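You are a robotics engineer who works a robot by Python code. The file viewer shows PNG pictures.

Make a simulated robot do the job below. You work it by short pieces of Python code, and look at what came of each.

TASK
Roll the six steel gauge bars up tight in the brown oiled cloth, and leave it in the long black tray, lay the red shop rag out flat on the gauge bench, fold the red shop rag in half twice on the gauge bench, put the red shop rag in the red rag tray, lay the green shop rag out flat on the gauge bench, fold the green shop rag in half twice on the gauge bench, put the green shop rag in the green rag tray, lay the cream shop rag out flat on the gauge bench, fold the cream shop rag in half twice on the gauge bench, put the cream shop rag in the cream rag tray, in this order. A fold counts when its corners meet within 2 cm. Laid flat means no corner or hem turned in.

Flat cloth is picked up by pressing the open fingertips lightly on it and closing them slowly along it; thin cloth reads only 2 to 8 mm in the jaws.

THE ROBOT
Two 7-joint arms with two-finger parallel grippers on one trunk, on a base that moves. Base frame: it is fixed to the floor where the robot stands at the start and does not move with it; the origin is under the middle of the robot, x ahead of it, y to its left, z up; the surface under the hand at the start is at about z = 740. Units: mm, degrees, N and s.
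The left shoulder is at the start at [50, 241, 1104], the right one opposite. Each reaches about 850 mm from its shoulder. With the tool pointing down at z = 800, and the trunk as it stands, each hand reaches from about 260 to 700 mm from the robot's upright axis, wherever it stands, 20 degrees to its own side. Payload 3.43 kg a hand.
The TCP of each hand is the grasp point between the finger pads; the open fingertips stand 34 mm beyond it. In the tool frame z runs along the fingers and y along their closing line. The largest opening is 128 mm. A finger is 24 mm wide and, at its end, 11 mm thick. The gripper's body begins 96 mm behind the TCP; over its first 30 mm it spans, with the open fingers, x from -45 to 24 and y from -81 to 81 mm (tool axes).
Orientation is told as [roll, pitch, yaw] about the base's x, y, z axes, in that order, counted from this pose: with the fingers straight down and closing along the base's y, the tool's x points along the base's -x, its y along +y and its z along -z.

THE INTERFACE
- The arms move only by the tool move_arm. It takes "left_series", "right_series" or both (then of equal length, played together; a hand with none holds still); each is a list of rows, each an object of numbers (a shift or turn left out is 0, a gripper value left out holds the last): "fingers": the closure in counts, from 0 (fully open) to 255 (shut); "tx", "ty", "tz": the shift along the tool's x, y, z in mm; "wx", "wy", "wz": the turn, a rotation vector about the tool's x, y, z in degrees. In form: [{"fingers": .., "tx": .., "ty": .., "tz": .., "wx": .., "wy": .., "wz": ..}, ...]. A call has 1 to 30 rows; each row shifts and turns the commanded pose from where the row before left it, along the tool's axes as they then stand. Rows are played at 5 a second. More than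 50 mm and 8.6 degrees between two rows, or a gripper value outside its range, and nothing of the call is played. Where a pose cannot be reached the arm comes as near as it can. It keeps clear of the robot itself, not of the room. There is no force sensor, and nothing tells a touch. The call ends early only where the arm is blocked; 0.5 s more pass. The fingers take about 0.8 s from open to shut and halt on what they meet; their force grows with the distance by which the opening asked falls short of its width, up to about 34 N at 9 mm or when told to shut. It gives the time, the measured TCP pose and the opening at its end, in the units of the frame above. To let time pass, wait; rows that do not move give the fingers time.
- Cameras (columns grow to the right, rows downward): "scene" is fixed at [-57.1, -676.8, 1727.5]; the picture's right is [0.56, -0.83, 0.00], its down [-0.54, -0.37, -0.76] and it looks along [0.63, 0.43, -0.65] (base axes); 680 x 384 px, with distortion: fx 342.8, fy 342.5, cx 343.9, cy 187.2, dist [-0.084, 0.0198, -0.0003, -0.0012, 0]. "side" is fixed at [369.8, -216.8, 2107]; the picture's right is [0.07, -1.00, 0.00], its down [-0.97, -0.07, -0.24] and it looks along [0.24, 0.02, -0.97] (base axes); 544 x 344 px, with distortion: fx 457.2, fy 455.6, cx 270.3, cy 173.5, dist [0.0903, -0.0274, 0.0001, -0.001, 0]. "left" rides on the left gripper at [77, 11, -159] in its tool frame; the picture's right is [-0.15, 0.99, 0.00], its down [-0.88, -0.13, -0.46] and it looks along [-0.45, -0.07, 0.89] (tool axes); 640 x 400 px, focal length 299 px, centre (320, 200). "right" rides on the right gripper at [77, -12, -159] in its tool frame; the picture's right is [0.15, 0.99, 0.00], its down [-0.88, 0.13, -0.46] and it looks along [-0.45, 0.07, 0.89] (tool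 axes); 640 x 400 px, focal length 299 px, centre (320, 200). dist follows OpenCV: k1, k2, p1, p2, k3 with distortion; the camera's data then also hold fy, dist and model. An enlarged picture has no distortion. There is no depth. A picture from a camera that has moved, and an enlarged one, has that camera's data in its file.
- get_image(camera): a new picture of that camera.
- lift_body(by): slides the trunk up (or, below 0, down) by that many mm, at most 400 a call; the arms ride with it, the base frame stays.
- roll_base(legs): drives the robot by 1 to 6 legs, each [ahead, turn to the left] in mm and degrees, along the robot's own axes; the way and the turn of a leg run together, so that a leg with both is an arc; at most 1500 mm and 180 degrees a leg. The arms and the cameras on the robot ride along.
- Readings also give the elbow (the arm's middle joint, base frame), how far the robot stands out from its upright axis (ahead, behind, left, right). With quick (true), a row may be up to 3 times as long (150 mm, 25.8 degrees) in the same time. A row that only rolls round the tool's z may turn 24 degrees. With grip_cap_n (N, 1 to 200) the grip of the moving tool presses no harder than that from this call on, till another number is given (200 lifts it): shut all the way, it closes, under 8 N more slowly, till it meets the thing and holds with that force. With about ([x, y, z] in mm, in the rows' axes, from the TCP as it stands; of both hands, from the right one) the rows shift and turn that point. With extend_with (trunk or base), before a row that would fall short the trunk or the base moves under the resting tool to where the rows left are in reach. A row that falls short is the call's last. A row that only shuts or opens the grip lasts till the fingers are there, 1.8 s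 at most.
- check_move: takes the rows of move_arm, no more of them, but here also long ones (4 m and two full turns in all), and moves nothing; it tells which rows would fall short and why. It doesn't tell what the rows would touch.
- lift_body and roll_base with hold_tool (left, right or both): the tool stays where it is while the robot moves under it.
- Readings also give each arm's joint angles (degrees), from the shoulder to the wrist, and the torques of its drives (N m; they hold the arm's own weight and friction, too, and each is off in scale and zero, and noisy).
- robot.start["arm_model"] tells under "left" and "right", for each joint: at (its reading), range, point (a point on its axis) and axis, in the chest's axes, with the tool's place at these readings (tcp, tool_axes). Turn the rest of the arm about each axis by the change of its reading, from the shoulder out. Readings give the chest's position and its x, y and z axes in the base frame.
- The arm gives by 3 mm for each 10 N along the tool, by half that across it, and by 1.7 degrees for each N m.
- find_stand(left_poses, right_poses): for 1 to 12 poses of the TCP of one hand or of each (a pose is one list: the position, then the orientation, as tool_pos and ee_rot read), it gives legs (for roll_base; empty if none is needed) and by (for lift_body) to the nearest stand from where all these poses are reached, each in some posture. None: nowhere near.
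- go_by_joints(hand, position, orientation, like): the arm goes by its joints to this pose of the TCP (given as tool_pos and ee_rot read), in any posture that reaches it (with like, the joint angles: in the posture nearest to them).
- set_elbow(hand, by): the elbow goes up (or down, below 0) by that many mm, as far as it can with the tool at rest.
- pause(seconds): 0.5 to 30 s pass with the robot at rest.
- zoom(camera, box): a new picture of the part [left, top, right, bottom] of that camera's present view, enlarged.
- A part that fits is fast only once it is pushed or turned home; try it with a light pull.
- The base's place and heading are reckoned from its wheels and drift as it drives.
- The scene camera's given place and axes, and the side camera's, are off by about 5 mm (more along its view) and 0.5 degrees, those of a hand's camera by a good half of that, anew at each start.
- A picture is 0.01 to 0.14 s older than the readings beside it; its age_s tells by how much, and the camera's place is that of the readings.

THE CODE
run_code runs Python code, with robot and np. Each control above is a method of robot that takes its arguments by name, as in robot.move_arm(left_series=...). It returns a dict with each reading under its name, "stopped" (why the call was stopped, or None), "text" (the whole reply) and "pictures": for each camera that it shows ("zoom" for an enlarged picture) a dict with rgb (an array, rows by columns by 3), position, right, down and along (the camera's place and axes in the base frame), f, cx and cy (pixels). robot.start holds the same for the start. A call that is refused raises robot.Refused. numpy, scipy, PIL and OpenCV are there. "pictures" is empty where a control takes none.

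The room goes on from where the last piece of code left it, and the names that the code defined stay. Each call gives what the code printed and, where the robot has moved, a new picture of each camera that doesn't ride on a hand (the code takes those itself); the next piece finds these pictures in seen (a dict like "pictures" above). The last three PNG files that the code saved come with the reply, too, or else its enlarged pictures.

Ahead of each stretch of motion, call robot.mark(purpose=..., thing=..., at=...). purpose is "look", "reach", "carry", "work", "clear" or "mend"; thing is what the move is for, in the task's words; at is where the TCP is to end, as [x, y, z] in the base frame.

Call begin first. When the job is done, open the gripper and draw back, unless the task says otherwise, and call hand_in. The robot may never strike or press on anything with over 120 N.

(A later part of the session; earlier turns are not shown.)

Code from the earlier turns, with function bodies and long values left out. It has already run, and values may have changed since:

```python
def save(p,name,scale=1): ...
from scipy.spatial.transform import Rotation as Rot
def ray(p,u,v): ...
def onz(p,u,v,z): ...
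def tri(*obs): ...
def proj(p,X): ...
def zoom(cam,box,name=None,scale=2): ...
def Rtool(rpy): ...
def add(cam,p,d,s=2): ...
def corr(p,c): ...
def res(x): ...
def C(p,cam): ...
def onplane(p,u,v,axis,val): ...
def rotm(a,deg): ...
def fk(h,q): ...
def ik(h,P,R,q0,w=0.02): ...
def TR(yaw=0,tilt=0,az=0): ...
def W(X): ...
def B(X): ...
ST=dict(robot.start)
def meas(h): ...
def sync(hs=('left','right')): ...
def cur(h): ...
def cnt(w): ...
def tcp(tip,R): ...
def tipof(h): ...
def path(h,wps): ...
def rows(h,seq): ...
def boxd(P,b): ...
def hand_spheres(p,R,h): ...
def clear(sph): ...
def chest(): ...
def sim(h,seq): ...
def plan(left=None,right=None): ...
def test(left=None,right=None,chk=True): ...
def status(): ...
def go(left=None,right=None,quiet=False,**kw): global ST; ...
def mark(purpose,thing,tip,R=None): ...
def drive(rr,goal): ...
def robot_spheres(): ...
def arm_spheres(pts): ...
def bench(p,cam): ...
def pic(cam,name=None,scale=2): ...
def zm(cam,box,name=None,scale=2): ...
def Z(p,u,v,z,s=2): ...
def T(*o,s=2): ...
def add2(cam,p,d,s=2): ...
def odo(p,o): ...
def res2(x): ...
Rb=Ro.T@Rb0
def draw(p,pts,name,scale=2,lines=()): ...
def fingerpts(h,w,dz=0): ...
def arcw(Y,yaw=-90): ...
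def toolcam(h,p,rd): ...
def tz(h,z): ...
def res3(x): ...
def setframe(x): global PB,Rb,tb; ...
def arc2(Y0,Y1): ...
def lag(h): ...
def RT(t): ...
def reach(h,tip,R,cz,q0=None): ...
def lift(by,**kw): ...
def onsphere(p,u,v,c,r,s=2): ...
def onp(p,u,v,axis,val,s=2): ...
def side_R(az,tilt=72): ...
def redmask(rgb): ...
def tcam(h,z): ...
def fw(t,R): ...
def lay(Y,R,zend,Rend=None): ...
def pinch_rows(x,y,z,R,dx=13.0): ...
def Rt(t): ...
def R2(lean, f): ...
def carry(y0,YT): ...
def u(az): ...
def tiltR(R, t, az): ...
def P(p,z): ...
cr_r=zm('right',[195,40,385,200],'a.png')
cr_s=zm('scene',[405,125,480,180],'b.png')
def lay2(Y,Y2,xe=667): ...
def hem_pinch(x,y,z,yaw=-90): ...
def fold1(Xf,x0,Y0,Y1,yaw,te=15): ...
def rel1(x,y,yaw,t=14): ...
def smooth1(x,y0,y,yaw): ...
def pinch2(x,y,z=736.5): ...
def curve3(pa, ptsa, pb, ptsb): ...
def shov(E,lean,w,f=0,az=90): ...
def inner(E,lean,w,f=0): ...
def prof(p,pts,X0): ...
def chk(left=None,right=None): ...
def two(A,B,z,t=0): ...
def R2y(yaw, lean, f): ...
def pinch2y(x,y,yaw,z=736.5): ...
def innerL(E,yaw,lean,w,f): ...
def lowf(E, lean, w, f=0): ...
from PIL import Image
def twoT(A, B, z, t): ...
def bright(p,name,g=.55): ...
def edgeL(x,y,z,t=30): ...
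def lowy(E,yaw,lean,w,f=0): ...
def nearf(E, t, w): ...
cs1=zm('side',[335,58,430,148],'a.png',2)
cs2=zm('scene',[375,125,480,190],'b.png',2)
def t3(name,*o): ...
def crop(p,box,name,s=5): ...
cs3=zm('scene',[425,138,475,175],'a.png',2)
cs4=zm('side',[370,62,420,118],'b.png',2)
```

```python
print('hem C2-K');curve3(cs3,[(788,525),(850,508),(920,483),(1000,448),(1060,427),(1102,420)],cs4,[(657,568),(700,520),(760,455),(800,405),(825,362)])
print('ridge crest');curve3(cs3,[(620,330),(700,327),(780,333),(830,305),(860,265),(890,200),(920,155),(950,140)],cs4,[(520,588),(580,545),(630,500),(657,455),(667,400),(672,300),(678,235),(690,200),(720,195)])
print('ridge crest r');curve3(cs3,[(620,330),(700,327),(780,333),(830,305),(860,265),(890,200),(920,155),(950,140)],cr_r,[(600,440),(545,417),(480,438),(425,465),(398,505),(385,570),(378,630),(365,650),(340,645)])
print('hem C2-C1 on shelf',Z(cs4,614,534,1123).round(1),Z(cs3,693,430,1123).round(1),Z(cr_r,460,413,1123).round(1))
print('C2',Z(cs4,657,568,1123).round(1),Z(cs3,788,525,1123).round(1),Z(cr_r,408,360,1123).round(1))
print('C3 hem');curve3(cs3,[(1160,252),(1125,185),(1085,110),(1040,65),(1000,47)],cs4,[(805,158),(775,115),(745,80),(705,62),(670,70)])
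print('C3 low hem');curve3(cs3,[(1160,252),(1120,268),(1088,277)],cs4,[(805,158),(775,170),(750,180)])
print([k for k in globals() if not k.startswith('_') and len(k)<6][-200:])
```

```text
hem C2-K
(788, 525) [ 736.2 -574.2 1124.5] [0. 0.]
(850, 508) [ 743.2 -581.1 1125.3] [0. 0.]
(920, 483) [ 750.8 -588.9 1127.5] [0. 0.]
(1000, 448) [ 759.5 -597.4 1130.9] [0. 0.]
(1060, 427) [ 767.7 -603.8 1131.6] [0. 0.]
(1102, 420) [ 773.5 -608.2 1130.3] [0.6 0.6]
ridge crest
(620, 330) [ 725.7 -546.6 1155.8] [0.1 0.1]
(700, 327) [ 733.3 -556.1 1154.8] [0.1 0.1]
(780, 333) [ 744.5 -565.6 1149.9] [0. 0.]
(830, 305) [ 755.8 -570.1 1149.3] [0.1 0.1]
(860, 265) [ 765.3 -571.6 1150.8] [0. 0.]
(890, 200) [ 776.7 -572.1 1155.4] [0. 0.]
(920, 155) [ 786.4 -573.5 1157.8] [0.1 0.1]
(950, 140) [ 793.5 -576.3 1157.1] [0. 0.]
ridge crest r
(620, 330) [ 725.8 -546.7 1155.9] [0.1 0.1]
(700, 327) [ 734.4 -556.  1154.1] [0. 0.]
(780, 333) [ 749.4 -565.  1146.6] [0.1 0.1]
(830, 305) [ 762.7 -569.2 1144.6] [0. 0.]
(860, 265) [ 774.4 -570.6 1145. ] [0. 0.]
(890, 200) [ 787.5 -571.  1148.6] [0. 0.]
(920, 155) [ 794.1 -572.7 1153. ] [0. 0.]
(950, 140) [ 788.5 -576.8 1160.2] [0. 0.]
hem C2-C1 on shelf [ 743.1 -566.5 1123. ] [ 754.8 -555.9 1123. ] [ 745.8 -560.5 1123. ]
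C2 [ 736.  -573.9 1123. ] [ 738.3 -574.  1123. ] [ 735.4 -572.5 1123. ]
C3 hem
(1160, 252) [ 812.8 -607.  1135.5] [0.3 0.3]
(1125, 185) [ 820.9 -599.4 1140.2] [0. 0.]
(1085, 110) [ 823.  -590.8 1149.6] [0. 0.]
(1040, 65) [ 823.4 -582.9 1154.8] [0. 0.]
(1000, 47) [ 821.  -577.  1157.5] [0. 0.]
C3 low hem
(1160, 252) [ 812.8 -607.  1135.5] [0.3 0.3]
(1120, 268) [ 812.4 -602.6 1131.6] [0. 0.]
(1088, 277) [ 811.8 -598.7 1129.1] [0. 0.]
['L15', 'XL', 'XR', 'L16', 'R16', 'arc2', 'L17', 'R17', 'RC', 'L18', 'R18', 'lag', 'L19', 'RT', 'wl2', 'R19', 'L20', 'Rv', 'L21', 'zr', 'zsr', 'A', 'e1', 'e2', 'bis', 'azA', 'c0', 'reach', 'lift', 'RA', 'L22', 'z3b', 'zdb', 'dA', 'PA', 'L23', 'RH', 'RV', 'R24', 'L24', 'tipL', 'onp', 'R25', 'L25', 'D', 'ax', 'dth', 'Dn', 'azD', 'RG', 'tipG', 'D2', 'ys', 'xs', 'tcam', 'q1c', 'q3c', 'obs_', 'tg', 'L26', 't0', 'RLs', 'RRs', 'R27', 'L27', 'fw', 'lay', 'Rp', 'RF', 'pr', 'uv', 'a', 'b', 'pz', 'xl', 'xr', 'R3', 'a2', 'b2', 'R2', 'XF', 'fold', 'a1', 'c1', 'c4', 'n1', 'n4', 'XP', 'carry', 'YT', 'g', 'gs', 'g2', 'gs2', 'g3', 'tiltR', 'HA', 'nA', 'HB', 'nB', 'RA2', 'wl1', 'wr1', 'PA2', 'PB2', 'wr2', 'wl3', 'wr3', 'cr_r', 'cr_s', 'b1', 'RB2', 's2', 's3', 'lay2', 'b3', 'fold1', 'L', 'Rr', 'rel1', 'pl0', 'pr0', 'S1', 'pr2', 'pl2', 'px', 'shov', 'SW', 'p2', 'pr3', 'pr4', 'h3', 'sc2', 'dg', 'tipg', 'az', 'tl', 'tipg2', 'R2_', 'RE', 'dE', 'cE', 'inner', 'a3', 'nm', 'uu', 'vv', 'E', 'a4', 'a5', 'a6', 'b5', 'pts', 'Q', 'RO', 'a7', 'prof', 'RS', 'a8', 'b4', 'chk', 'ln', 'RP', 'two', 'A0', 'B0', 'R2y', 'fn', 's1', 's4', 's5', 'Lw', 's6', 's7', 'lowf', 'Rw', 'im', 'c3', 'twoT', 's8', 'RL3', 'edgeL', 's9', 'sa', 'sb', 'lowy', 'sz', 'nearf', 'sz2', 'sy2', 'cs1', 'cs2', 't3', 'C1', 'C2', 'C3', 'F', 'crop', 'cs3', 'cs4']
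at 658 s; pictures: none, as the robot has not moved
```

```python
def showw(w):
    for x in w:
        R=x[1]
        if R is not None:
            z=R[:,2];tilt=np.degrees(np.arccos(-z[2]));az=np.degrees(np.arctan2(z[1],z[0]))
            R0=rotm(np.array([np.sin(np.radians(az)),-np.cos(np.radians(az)),0]),-tilt)@R;yaw=np.degrees(np.arctan2(-R0[1,0],-R0[0,0]))
            s='yaw %.0f tilt %.0f az %.0f'%(yaw,tilt,az)
        else: s=None
        print('   ',None if x[0] is None else np.round(x[0],1),s,x[2:])
for n in ['wl1','wr1','wl2','wr2','wl3','wr3','L23','R24','L24','R25','L25','L26','R27','L27']:
    try: print(n);showw(globals()[n])
    except Exception as e: print('  ?',e)
am=robot.start['arm_model']['right'];print(am)
print(ST.keys())
```

```text
wl1
    [535 -40 900] yaw -10 tilt 6 az 0 (4,)
    [ 545 -130 1060] yaw -40 tilt 12 az -40 (7,)
    [ 575 -240 1175] yaw -65 tilt 14 az -55 (6, 38)
    [ 645 -305 1165] yaw -70 tilt 10 az -62 (4,)
    [ 659.4 -315.3 1142. ] yaw -70 tilt 10 az -62 (3,)
wr1
    [ 715 -450  805] yaw -90 tilt 29 az 0 (4,)
    [ 595 -450  865] yaw -55 tilt 16 az 0 (5,)
    [ 575 -455 1010] yaw -20 tilt 8 az 0 (5,)
    [ 585 -470 1200] yaw -0 tilt 16 az 0 (6, 38)
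    [ 680 -490 1255] yaw 5 tilt 20 az 0 (4,)
wl2
    [ 659.4 -315.3 1120. ] yaw -70 tilt 10 az -62 (3,)
    [ 675.4 -309.6 1120. ] yaw -70 tilt 10 az -62 (3,)
    [ 668 -298 1140] yaw -72 tilt 30 az -65 (4,)
    None None (7,)
wr2
    None None (6,)
    [ 790 -390 1230] yaw 10 tilt 15 az 15 (4,)
    [ 811.5 -363.9 1122. ] yaw 10 tilt 15 az 15 (4,)
    [ 808.7 -347.1 1122. ] yaw 10 tilt 15 az 15 (3,)
wl3
    [ 662 -288 1172] yaw -72 tilt 30 az -65 (2,)
    [ 635 -250 1238] yaw -75 tilt 25 az -52 (5,)
    [ 595 -218 1305] yaw -83 tilt 30 az -18 (5,)
    [ 545 -207 1325] yaw -89 tilt 32 az -6 (4,)
wr3
    [ 780 -356 1175] yaw -17 tilt 20 az 0 (2,)
    [ 725 -375 1248] yaw -38 tilt 26 az 0 (5,)
    [ 635 -392 1312] yaw -68 tilt 31 az 0 (5,)
    [ 545 -393 1325] yaw -91 tilt 32 az 6 (4,)
L23
  ? string indices must be integers, not 'tuple'
R24
  ? string indices must be integers, not 'tuple'
L24
  ? string indices must be integers, not 'tuple'
R25
  ? string indices must be integers, not 'tuple'
L25
  ? string indices must be integers, not 'tuple'
L26
  ? string indices must be integers, not 'tuple'
R27
  ? string indices must be integers, not 'tuple'
L27
  ? string indices must be integers, not 'tuple'
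{'at': [88.72, 60.3, -63.7, 88.95, -91.2, 115.16, -151.77], 'range': [[-66.0, 170.0], [-23.0, 147.0], [-147.0, 147.0], [2.0, 144.0], [-164.0, 164.0], [-115.0, 115.0], [-172.0, 172.0]], 'point': [[50.0, -176.8, 0.0], [50.0, -241.2, 0.0], [96.1, -321.9, -1.0], [219.3, -501.6, 5.1], [305.5, -478.0, 45.5], [468.2, -390.6, 132.3], [468.2, -390.6, 77.3]], 'axis': [[0.0, -1.0, 0.0], [-0.0224, 0.0, -0.9997], [0.4953, -0.8687, -0.0111], [-0.3647, -0.2195, 0.9049], [0.7974, 0.4281, 0.4252], [-0.473, 0.8811, 0.0], [0.0001, 0.0, -1.0]], 'slides': [False, False, False, False, False, False, False], 'tcp': [468.2, -390.6, -103.7], 'tool_axes': [[-1.0, -0.0001, -0.0001], [-0.0001, 1.0, 0.0], [0.0001, 0.0, -1.0]]}
dict_keys(['stopped', 'text', 't', 'left_tool_pos', 'left_ee_rot', 'left_grip_width', 'left_joint angles', 'left_joint torques', 'left_elbow', 'right_tool_pos', 'right_ee_rot', 'right_grip_width', 'right_joint angles', 'right_joint torques', 'right_elbow', 'trunk travel left (down, up)', 'robot x, y, heading', 'stands out', 'chest position', 'chest axes', 'pictures', 'arm_model', "left joints allow a turn about the tool's z of", "right joints allow a turn about the tool's z of"])
at 658 s; pictures: none, as the robot has not moved
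```

```python
import types
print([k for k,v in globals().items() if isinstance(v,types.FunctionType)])
print(ST['trunk travel left (down, up)'],ST['chest position'],ST['chest axes'],ST["right joints allow a turn about the tool's z of"])
from scipy.optimize import least_squares
def FK(h,q):
    m=robot.start['arm_model'][h];Rr_=np.eye(3);t=np.zeros(3);pts=[]
    for i in range(7):
        p=np.array(m['point'][i]);a=np.array(m['axis'][i]);pts.append(Rr_@p+t)
        Ri=Rot.from_rotvec(a/np.linalg.norm(a)*np.radians(q[i]-m['at'][i])).as_matrix()
        t=Rr_@(p-Ri@p)+t;Rr_=Rr_@Ri
    C=np.array(ST['chest axes']).T;c=np.array(ST['chest position'])
    f=lambda p:B(C@p+c)
    Rt_=Rb.T@C@Rr_@np.array(m['tool_axes']).T
    return f(Rr_@np.array(m['tcp'])+t)+34*Rt_[:,2],Rt_,[f(p) for p in pts]
def IK(h,tip,R,q0,ez=None,dz=0):
    rg=np.array(robot.start['arm_model'][h]['range'])
    def res(q):
        p,Rq,pts=FK(h,q);r=list(p+[0,0,dz]-tip)+list(300*Rot.from_matrix(Rq@R.T).as_rotvec())
        if ez is not None: r.append(0.05*(pts[3][2]+dz-ez))
        return np.array(r+list(0.005*(q-q0)))
    s=least_squares(res,np.clip(q0,rg[:,0]+1.1,rg[:,1]-1.1),bounds=(rg[:,0]+1,rg[:,1]-1))
    return s.x,np.linalg.norm(res(s.x)[:6]),FK(h,s.x)[2]
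p,Rq,pts=FK('right',ST['right_joint angles']);print(p,np.round(pts))
RC2=TR(-222,16,-42)
for ez in (1100,1200,1300,1400,1450):
    q,e,pts=IK('right',np.array([752,-575,1121]),RC2,np.array([100,60,-64,70,-100,90,60.]),ez);print(ez,q.round(),round(e,1),pts[3].round(),pts[5].round())
```

```text
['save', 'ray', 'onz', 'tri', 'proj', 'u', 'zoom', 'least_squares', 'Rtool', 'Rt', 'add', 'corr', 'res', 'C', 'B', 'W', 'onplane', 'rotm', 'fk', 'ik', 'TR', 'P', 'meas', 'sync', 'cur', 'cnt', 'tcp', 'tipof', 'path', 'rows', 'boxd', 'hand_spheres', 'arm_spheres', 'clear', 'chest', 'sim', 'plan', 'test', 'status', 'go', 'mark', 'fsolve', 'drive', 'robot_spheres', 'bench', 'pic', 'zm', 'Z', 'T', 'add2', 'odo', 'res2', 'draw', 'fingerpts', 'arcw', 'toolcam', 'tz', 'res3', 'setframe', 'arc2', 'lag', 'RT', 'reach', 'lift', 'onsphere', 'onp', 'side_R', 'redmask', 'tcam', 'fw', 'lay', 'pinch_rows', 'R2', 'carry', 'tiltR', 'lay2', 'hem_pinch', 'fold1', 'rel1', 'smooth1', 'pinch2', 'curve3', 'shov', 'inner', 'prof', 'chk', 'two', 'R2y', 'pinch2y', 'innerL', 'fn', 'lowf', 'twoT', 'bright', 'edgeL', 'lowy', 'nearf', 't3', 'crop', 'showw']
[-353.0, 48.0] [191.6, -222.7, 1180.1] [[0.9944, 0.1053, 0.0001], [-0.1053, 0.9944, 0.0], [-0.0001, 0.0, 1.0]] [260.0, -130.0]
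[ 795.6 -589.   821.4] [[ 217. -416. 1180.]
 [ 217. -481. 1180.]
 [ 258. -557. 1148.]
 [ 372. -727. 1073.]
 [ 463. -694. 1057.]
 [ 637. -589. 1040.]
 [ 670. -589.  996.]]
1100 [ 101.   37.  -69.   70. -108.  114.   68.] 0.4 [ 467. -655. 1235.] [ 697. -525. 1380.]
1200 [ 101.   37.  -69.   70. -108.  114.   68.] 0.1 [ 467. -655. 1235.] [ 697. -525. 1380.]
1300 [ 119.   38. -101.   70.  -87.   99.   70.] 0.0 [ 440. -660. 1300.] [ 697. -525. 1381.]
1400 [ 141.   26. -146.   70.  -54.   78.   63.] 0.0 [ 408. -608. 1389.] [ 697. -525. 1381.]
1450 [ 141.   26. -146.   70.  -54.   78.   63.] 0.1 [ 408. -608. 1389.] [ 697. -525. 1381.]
at 658 s; pictures: none, as the robot has not moved
```

```python
d2=np.array([np.cos(np.radians(-42.5)),np.sin(np.radians(-42.5)),0]);n2=np.array([-d2[1],d2[0],0]);C2=np.array([736,-574,0.])
def c2pose(s,n_out,w,z,t=15,ln=0):
    # s: contact edge along the hem from the corner; n_out: outer pad from the hem; z: height of the contact edge
    R=rotm(d2,-ln)@TR(-222.5,t,-42.5)
    p=C2+d2*(s+12*np.cos(np.radians(t)))+n2*(n_out+w/2);p[2]=z+12*np.sin(np.radians(t))
    return (p,R)
print(c2pose(2,-4,35,1120,15,2)[1][:,2]@n2)
wr=[((715,-582,826),Rt(28),3),((600,-572,880),TR(-110,14,0),4),((555,-570,1020),TR(-148,8,0),5),((575,-572,1185),TR(-192,14,-15),6,18),((675,-580,1210),TR(-215,16,-35),4),(*c2pose(2,-20,18,1172),3)]
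test(right=wr)
```

```text
-0.03371032518943586
 sim right ik err 0.0 clearance (16, 'shelf', 8, 1) q end [121.  38. -95.  64. -88. 108.  65.] j4 64.0 126.0 |j6| 115.0 |j7| 67.0
  right 25 rows, max step 34.4 mm 7.7 deg
  hand-hand gap (406, 5)
   every row is in reach
at 658 s; pictures: scene, side
```

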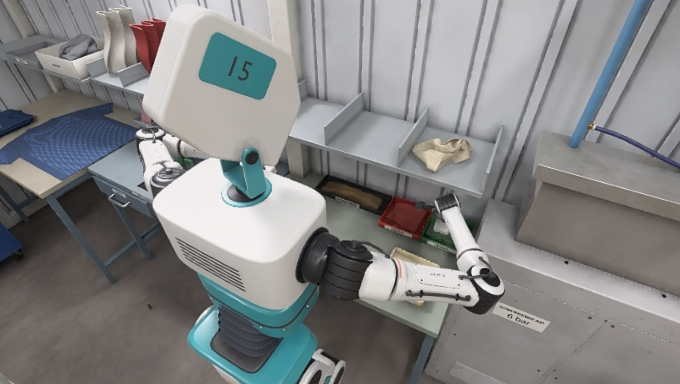

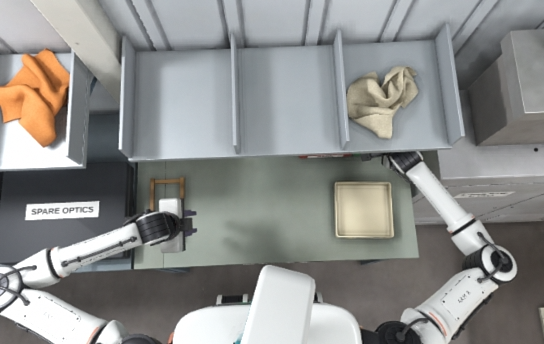

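```python
wr=[((712,-582,826),Rt(28),3),((590,-572,880),TR(-110,15,0),4),((545,-570,1020),TR(-148,13,0),5),((575,-572,1185),TR(-192,19,-15),6,18),((675,-582,1208),TR(-215,18,-35),4),(*c2pose(2,-20,18,1172),3)]
test(right=wr)
mark('reach','cream shop rag',*wr[-1][:2])
go(right=wr)
r1=zm('right',[220,120,460,270],'a.png',2)
s1=zm('scene',[410,195,490,265],'b.png',2)
s2=zm('scene',[425,138,475,175],'c.png',2)
```

```text
sim right ik err 0.0 clearance (16, 'shelf', 8, 1) q end [119.  38. -91.  64. -91. 109.  65.] j4 64.0 131.0 |j6| 115.0 |j7| 68.0
  right 25 rows, max step 36.6 mm 7.6 deg
  hand-hand gap (404, 5)
   every row is in reach
t 663.7
left tip [529.4 -39.9 852.4] err [-0.6 -0.   2.5] 0.3deg w 34.7 elbow [ 362.  275. 1152.] q [ 79.  66. -94. 136.  70. -72. -18.]
right tip [ 739.4 -589.3 1175.6] err [1.1 2.1 0.5] 0.5deg w 17.5 elbow [ 428. -648. 1332.] q [ 127.   36. -107.   63.  -80.  103.   64.]
at 664 s; pictures: scene, side, a.png, b.png, c.png
```

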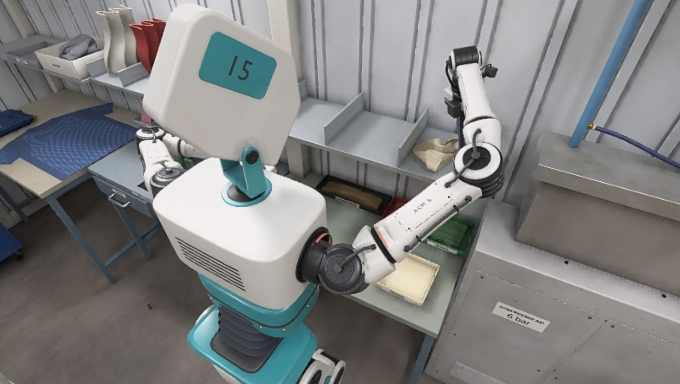

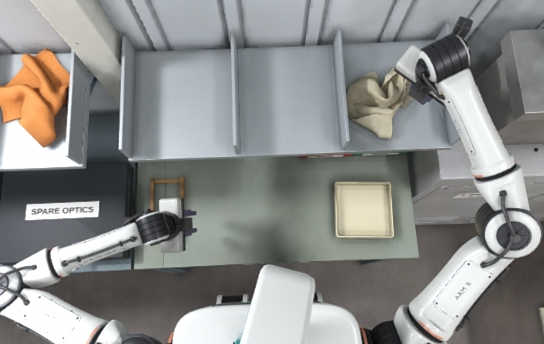

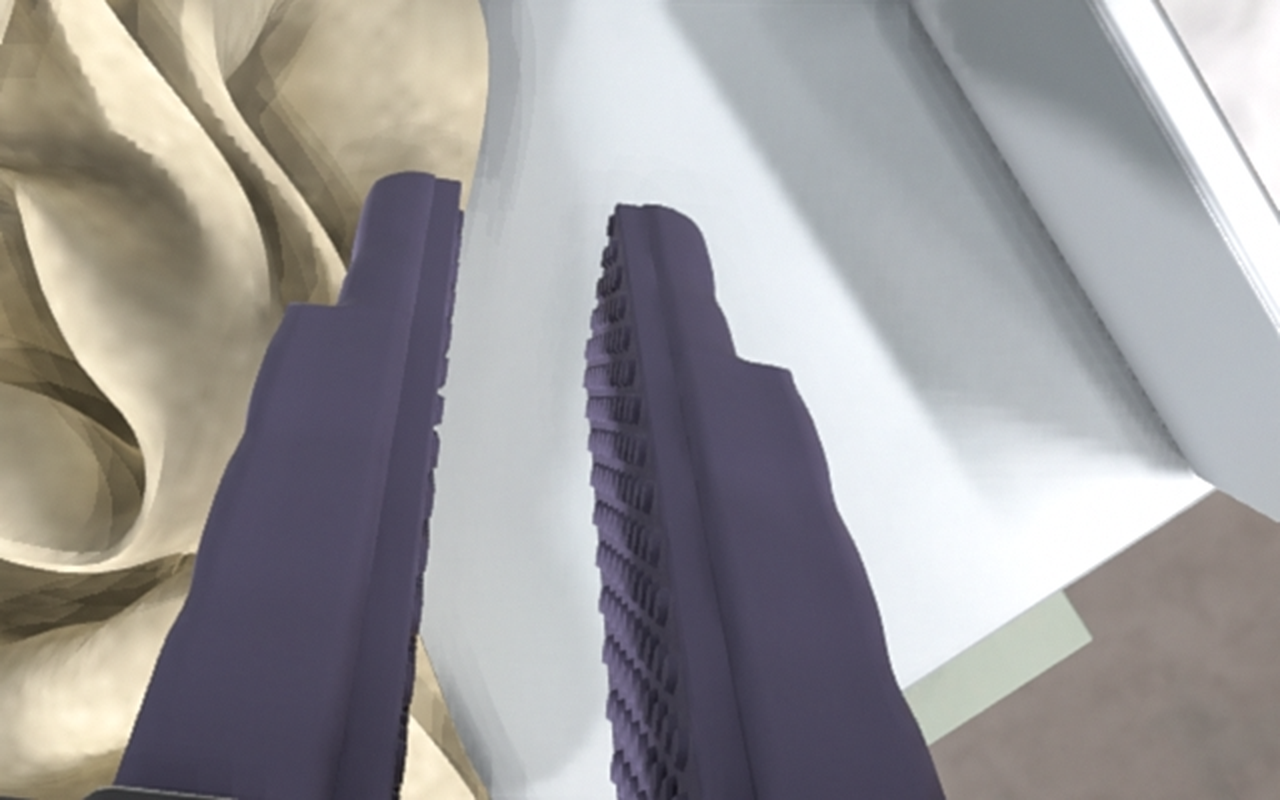

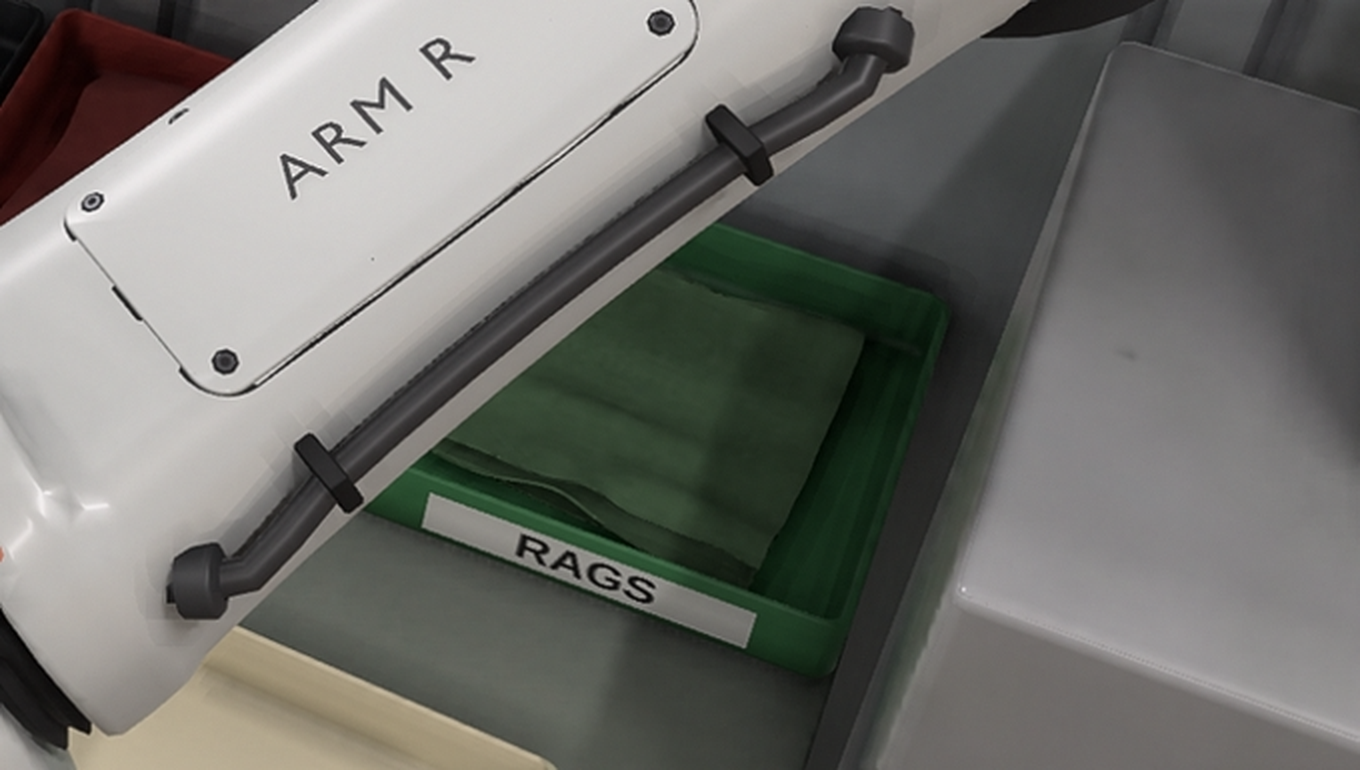

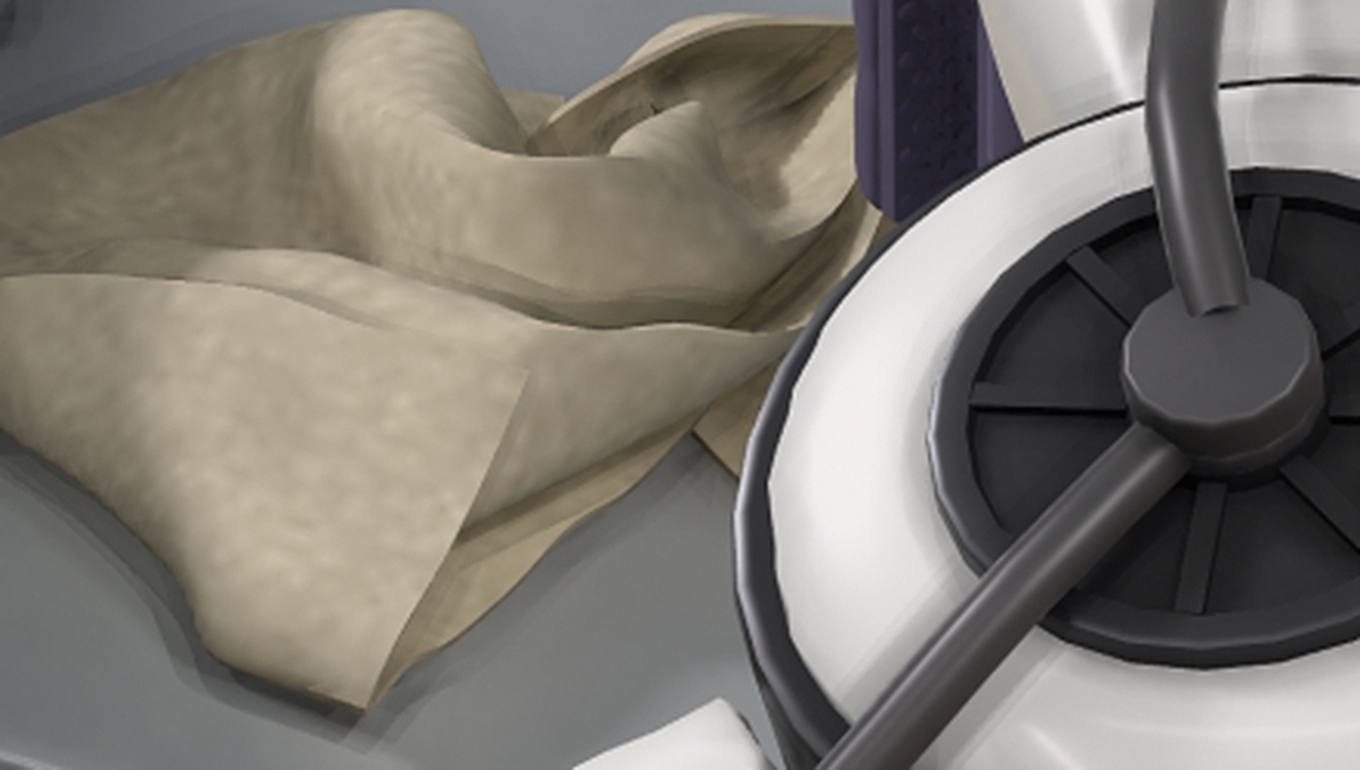

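```python
for uv in [(475,195),(485,140),(489,60)]:
    p=Z(r1,*uv,1128);print(p.round(1),'s',(p-C2)@d2,'n',(p-C2)@n2)
wr=[(*c2pose(2,-20,18,1140),3),(*c2pose(2,-16,20,1131),2,20),(*c2pose(2,-6,32,1130,15,1),3,[25,30,32]),(None,None,1)]
test(right=wr)
mark('reach','cream shop rag',*wr[-2][:2])
go(right=wr)
r2=zm('right',[220,120,460,270],'a.png',2)
s2=zm('scene',[425,138,475,175],'c.png',2)
s3=zm('side',[370,62,420,118],'b.png',2)
```

```text
[ 748.1 -586.9 1128. ] s 17.674555139301297 n -1.337376083358196
[ 754.2 -593.  1128. ] s 26.245353132231756 n -1.7139376564926394
[ 763.8 -600.3 1128. ] s 38.26465963519378 n -0.6570550610279171
 sim right ik err 0.0 clearance (76, 'd4', 13, 4) q end [ 123.   35. -108.   66.  -81.   98.   68.] j4 66.0 70.0 |j6| 101.0 |j7| 68.0
  right 9 rows, max step 12.9 mm 0.3 deg
  hand-hand gap (448, 0)
   every row is in reach
t 665.5
left tip [529.3 -39.8 852.3] err [-0.7  0.1  2.4] 0.3deg w 34.7 elbow [ 362.  275. 1152.] q [ 79.  66. -94. 136.  70. -72. -18.]
right tip [ 753.8 -574.3 1134.8] err [1.2 1.5 1.7] 0.3deg w 32.0 elbow [ 441. -644. 1322.] q [ 123.   35. -108.   65.  -81.   99.   68.]
at 666 s; pictures: scene, side, a.png, c.png, b.png
```

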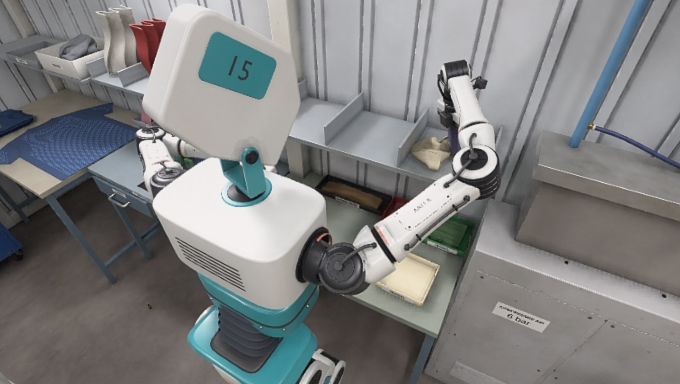

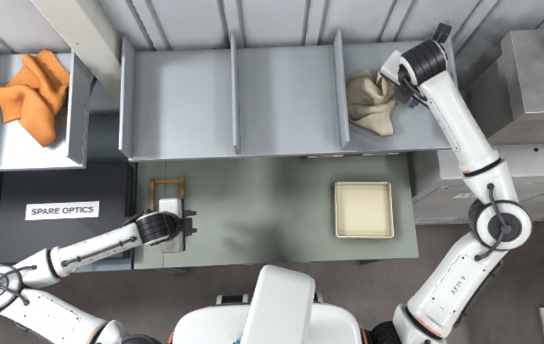

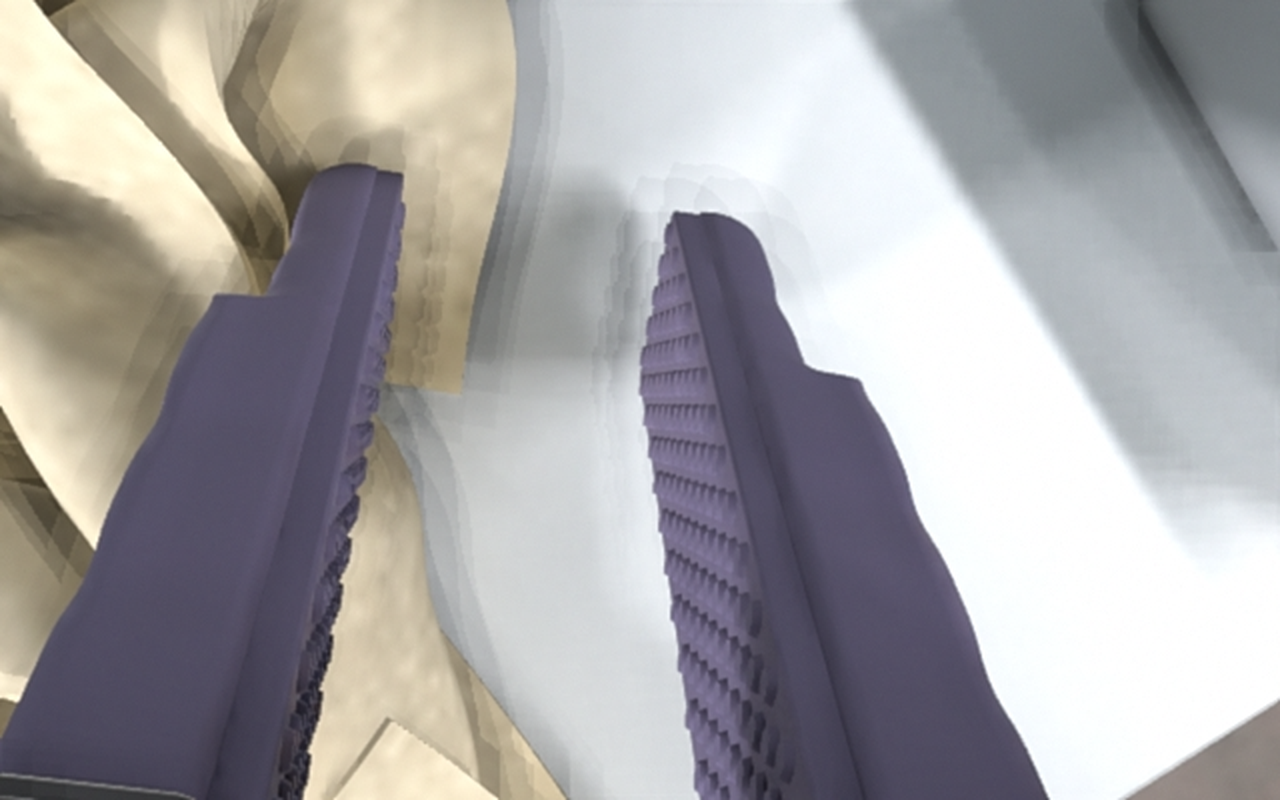

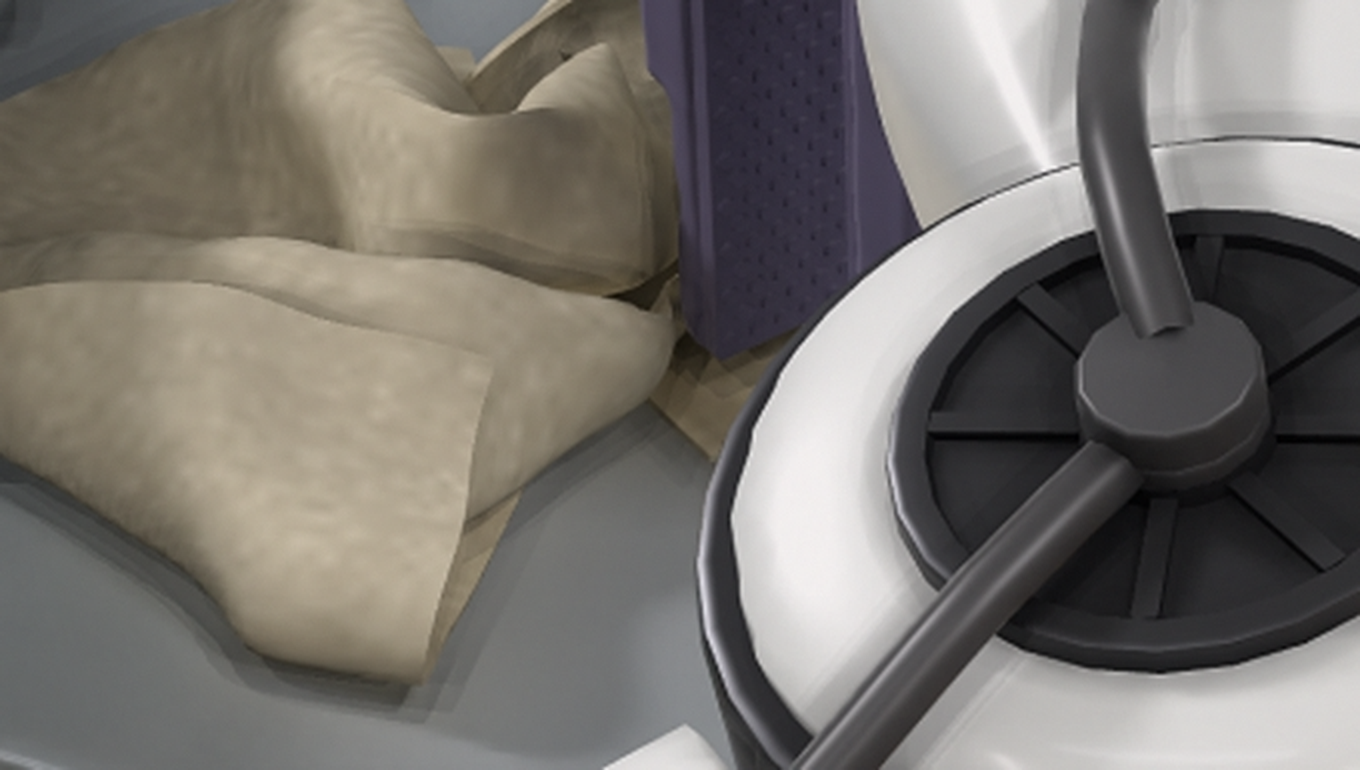

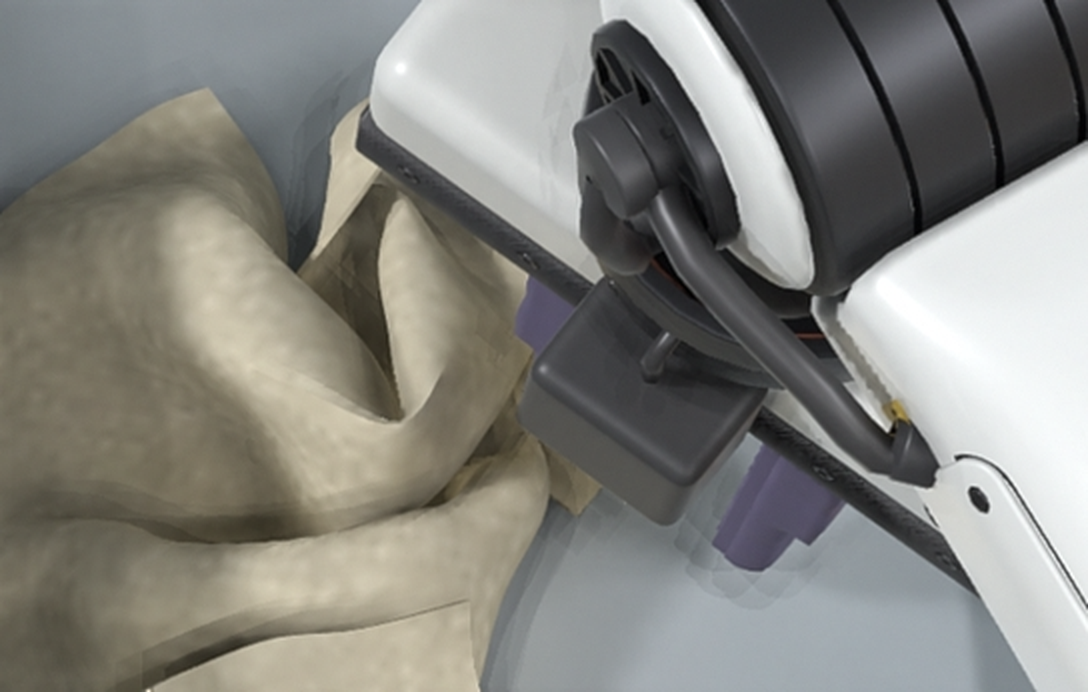

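```python
p=t3('C2',(r2,462,393),(s3,582,514));print('s',(p-C2)@d2,'n',(p-C2)@n2)
for uv,z in [((462,393),1123),((388,382),1123),((472,310),1125),((500,205),1128),((515,100),1131)]:
    p=Z(r2,*uv,z);print(p.round(1),'s %.1f n %.1f'%((p-C2)@d2,(p-C2)@n2))
pp,RR=meas('right');tip=B(pp+34*RR[:,2]);print('tip s,n',(tip-C2)@d2,(tip-C2)@n2)
s4=zm('side',[335,58,430,148],'a.png',2)
r3=zm('right',[120,60,480,300],'b.png',2)
```

```text
C2 [ 744.6 -556.9 1132. ] [1.6 1.6]
s -5.218760411795712 n 18.387319524182622
[ 743.9 -554.7 1123. ] s -7.2 n 19.6
[ 750.9 -547.3 1123. ] s -7.0 n 29.8
[ 752.8 -562.5 1125. ] s 4.6 n 19.8
[ 762.4 -573.6 1128. ] s 19.2 n 18.2
[ 772.5 -582.7 1131. ] s 32.8 n 18.3
tip s,n 13.379313963685195 11.805146242343628
at 666 s; pictures: a.png, b.png
```

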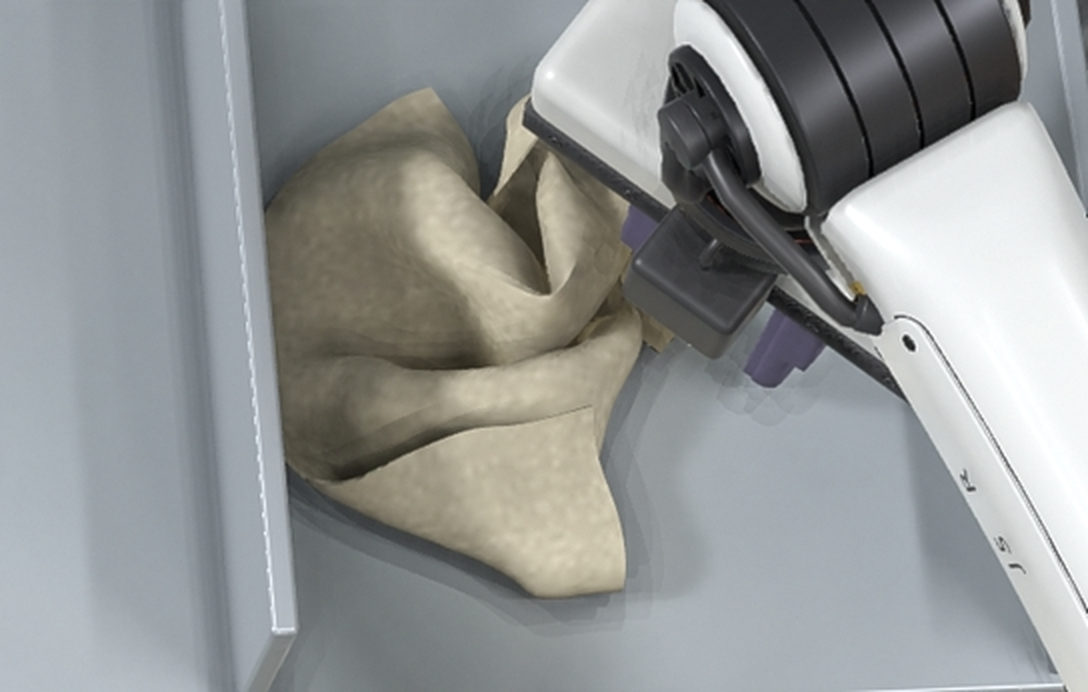

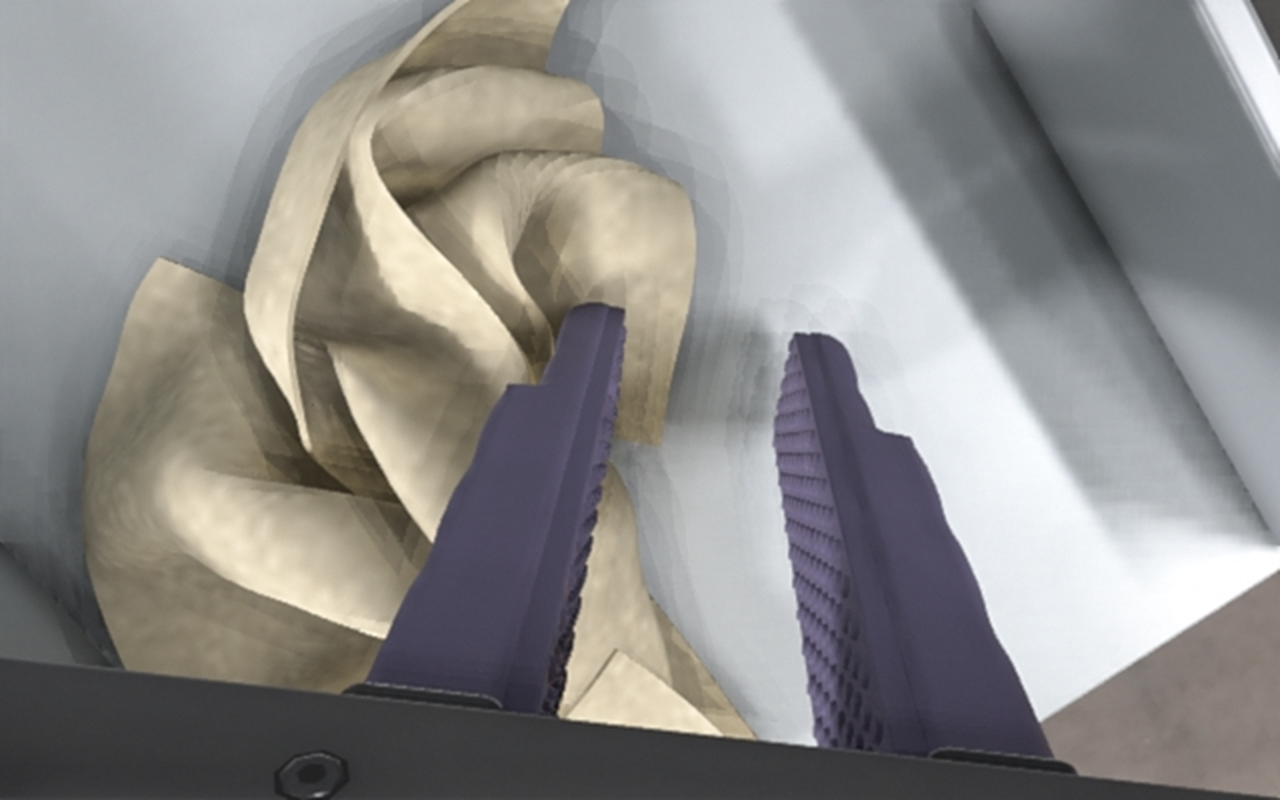

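```python
wr=[(*c2pose(-1,26,2,1129,15,0),4,[25,17,9,2]),(*c2pose(-2,26,2,1118.5,15,-2),3),(*c2pose(-2,26,28,1120,15,-6),5,[7,12,18,23,28]),(None,None,1),(*c2pose(-2,26,28,1118.3,15,1),3)]
test(right=wr)
mark('work','cream shop rag',*wr[-1][:2])
go(right=wr)
r2=zm('right',[220,120,460,270],'a.png',2)
s2=zm('scene',[425,138,475,175],'c.png',2)
```

```text
sim right ik err 0.0 clearance (54, 'd3', 10, 15) q end [ 121.   31. -108.   62.  -81.   97.   69.] j4 62.0 69.0 |j6| 98.0 |j7| 72.0
  right 16 rows, max step 5.6 mm 2.3 deg
  hand-hand gap (448, 0)
   every row is in reach
t 669.1
left tip [529.1 -39.5 852.4] err [-0.9  0.4  2.5] 0.3deg w 34.7 elbow [ 362.  275. 1152.] q [ 79.  66. -94. 136.  70. -72. -18.]
right tip [ 771.4 -548.6 1125.6] err [1.1 2.4 4.2] 0.2deg w 27.7 elbow [ 457. -624. 1317.] q [ 120.   30. -107.   61.  -81.   97.   69.]
at 669 s; pictures: scene, side, a.png, c.png
```

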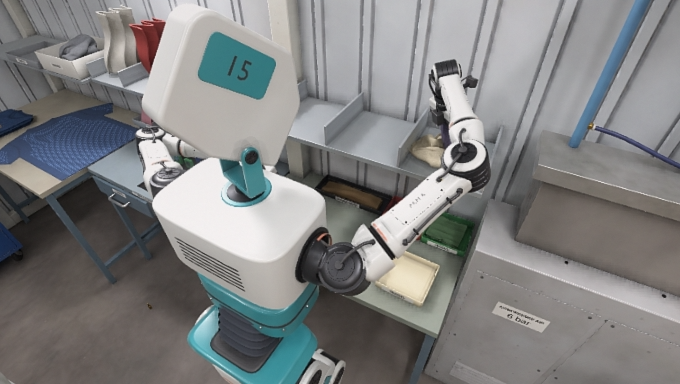

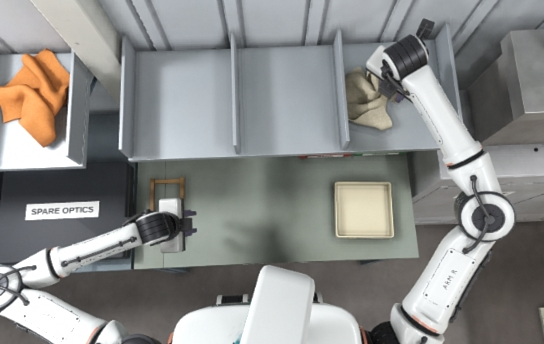

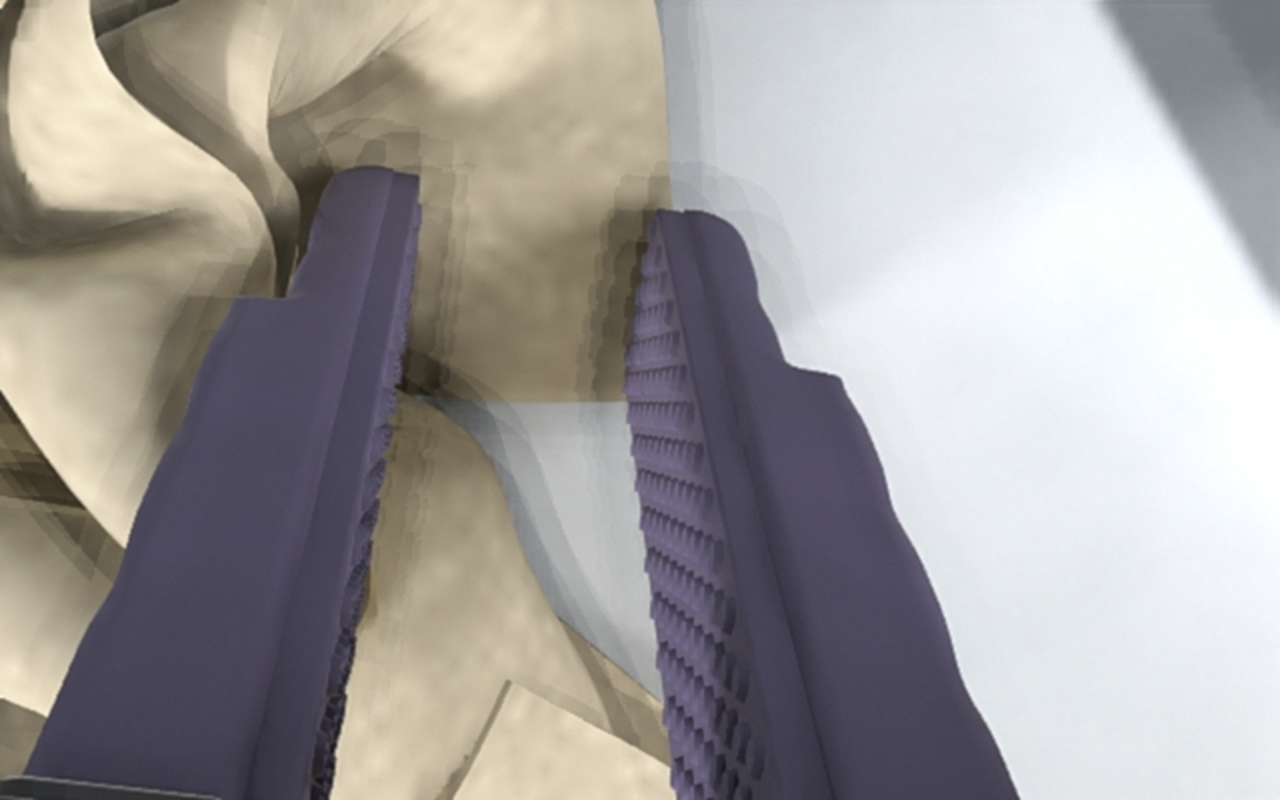

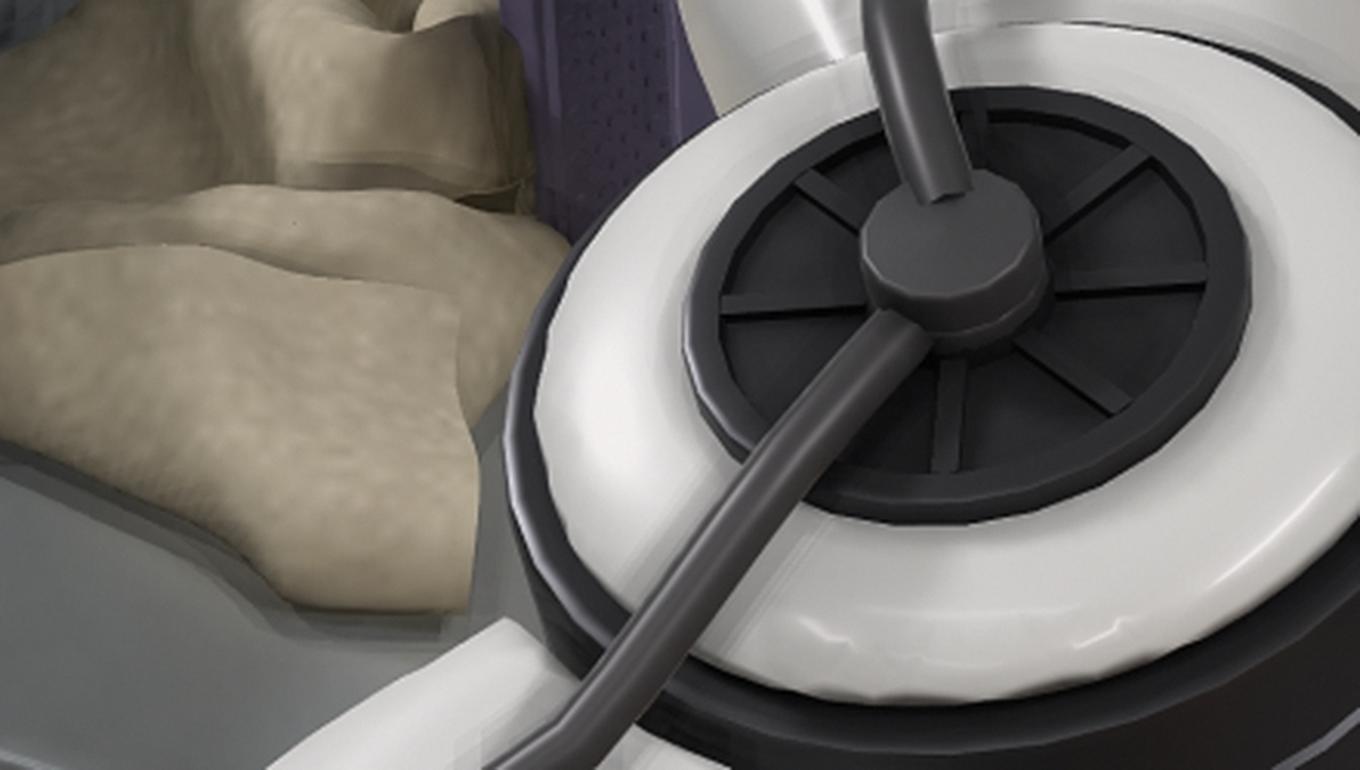

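```python
wr=[(*c2pose(-2,26,0,1118.3,15,2.5),6,[23,18,13,8,3,0]),(None,None,2),(*c2pose(0,18,0,1140,15,2.5),3)]
test(right=wr)
mark('work','cream shop rag',*wr[-1][:2])
go(right=wr)
r2=zm('right',[220,120,460,270],'a.png',2)
s2=zm('scene',[405,125,470,175],'c.png',2)
```

```text
sim right ik err 0.0 clearance (54, 'd3', 10, 0) q end [ 123.   32. -108.   61.  -81.  101.   66.] j4 61.0 63.0 |j6| 101.0 |j7| 68.0
  right 11 rows, max step 10.7 mm 0.2 deg
  hand-hand gap (448, 0)
   every row is in reach
t 671.9
left tip [529.3 -39.8 852.4] err [-0.7  0.1  2.5] 0.3deg w 34.7 elbow [ 362.  275. 1152.] q [ 79.  66. -94. 136.  70. -72. -18.]
right tip [ 758.7 -566.9 1144.9] err [2.1 1.7 1.8] 0.1deg w 0.0 elbow [ 452. -626. 1323.] q [ 123.   31. -107.   60.  -81.  101.   66.]
at 672 s; pictures: scene, side, a.png, c.png
```

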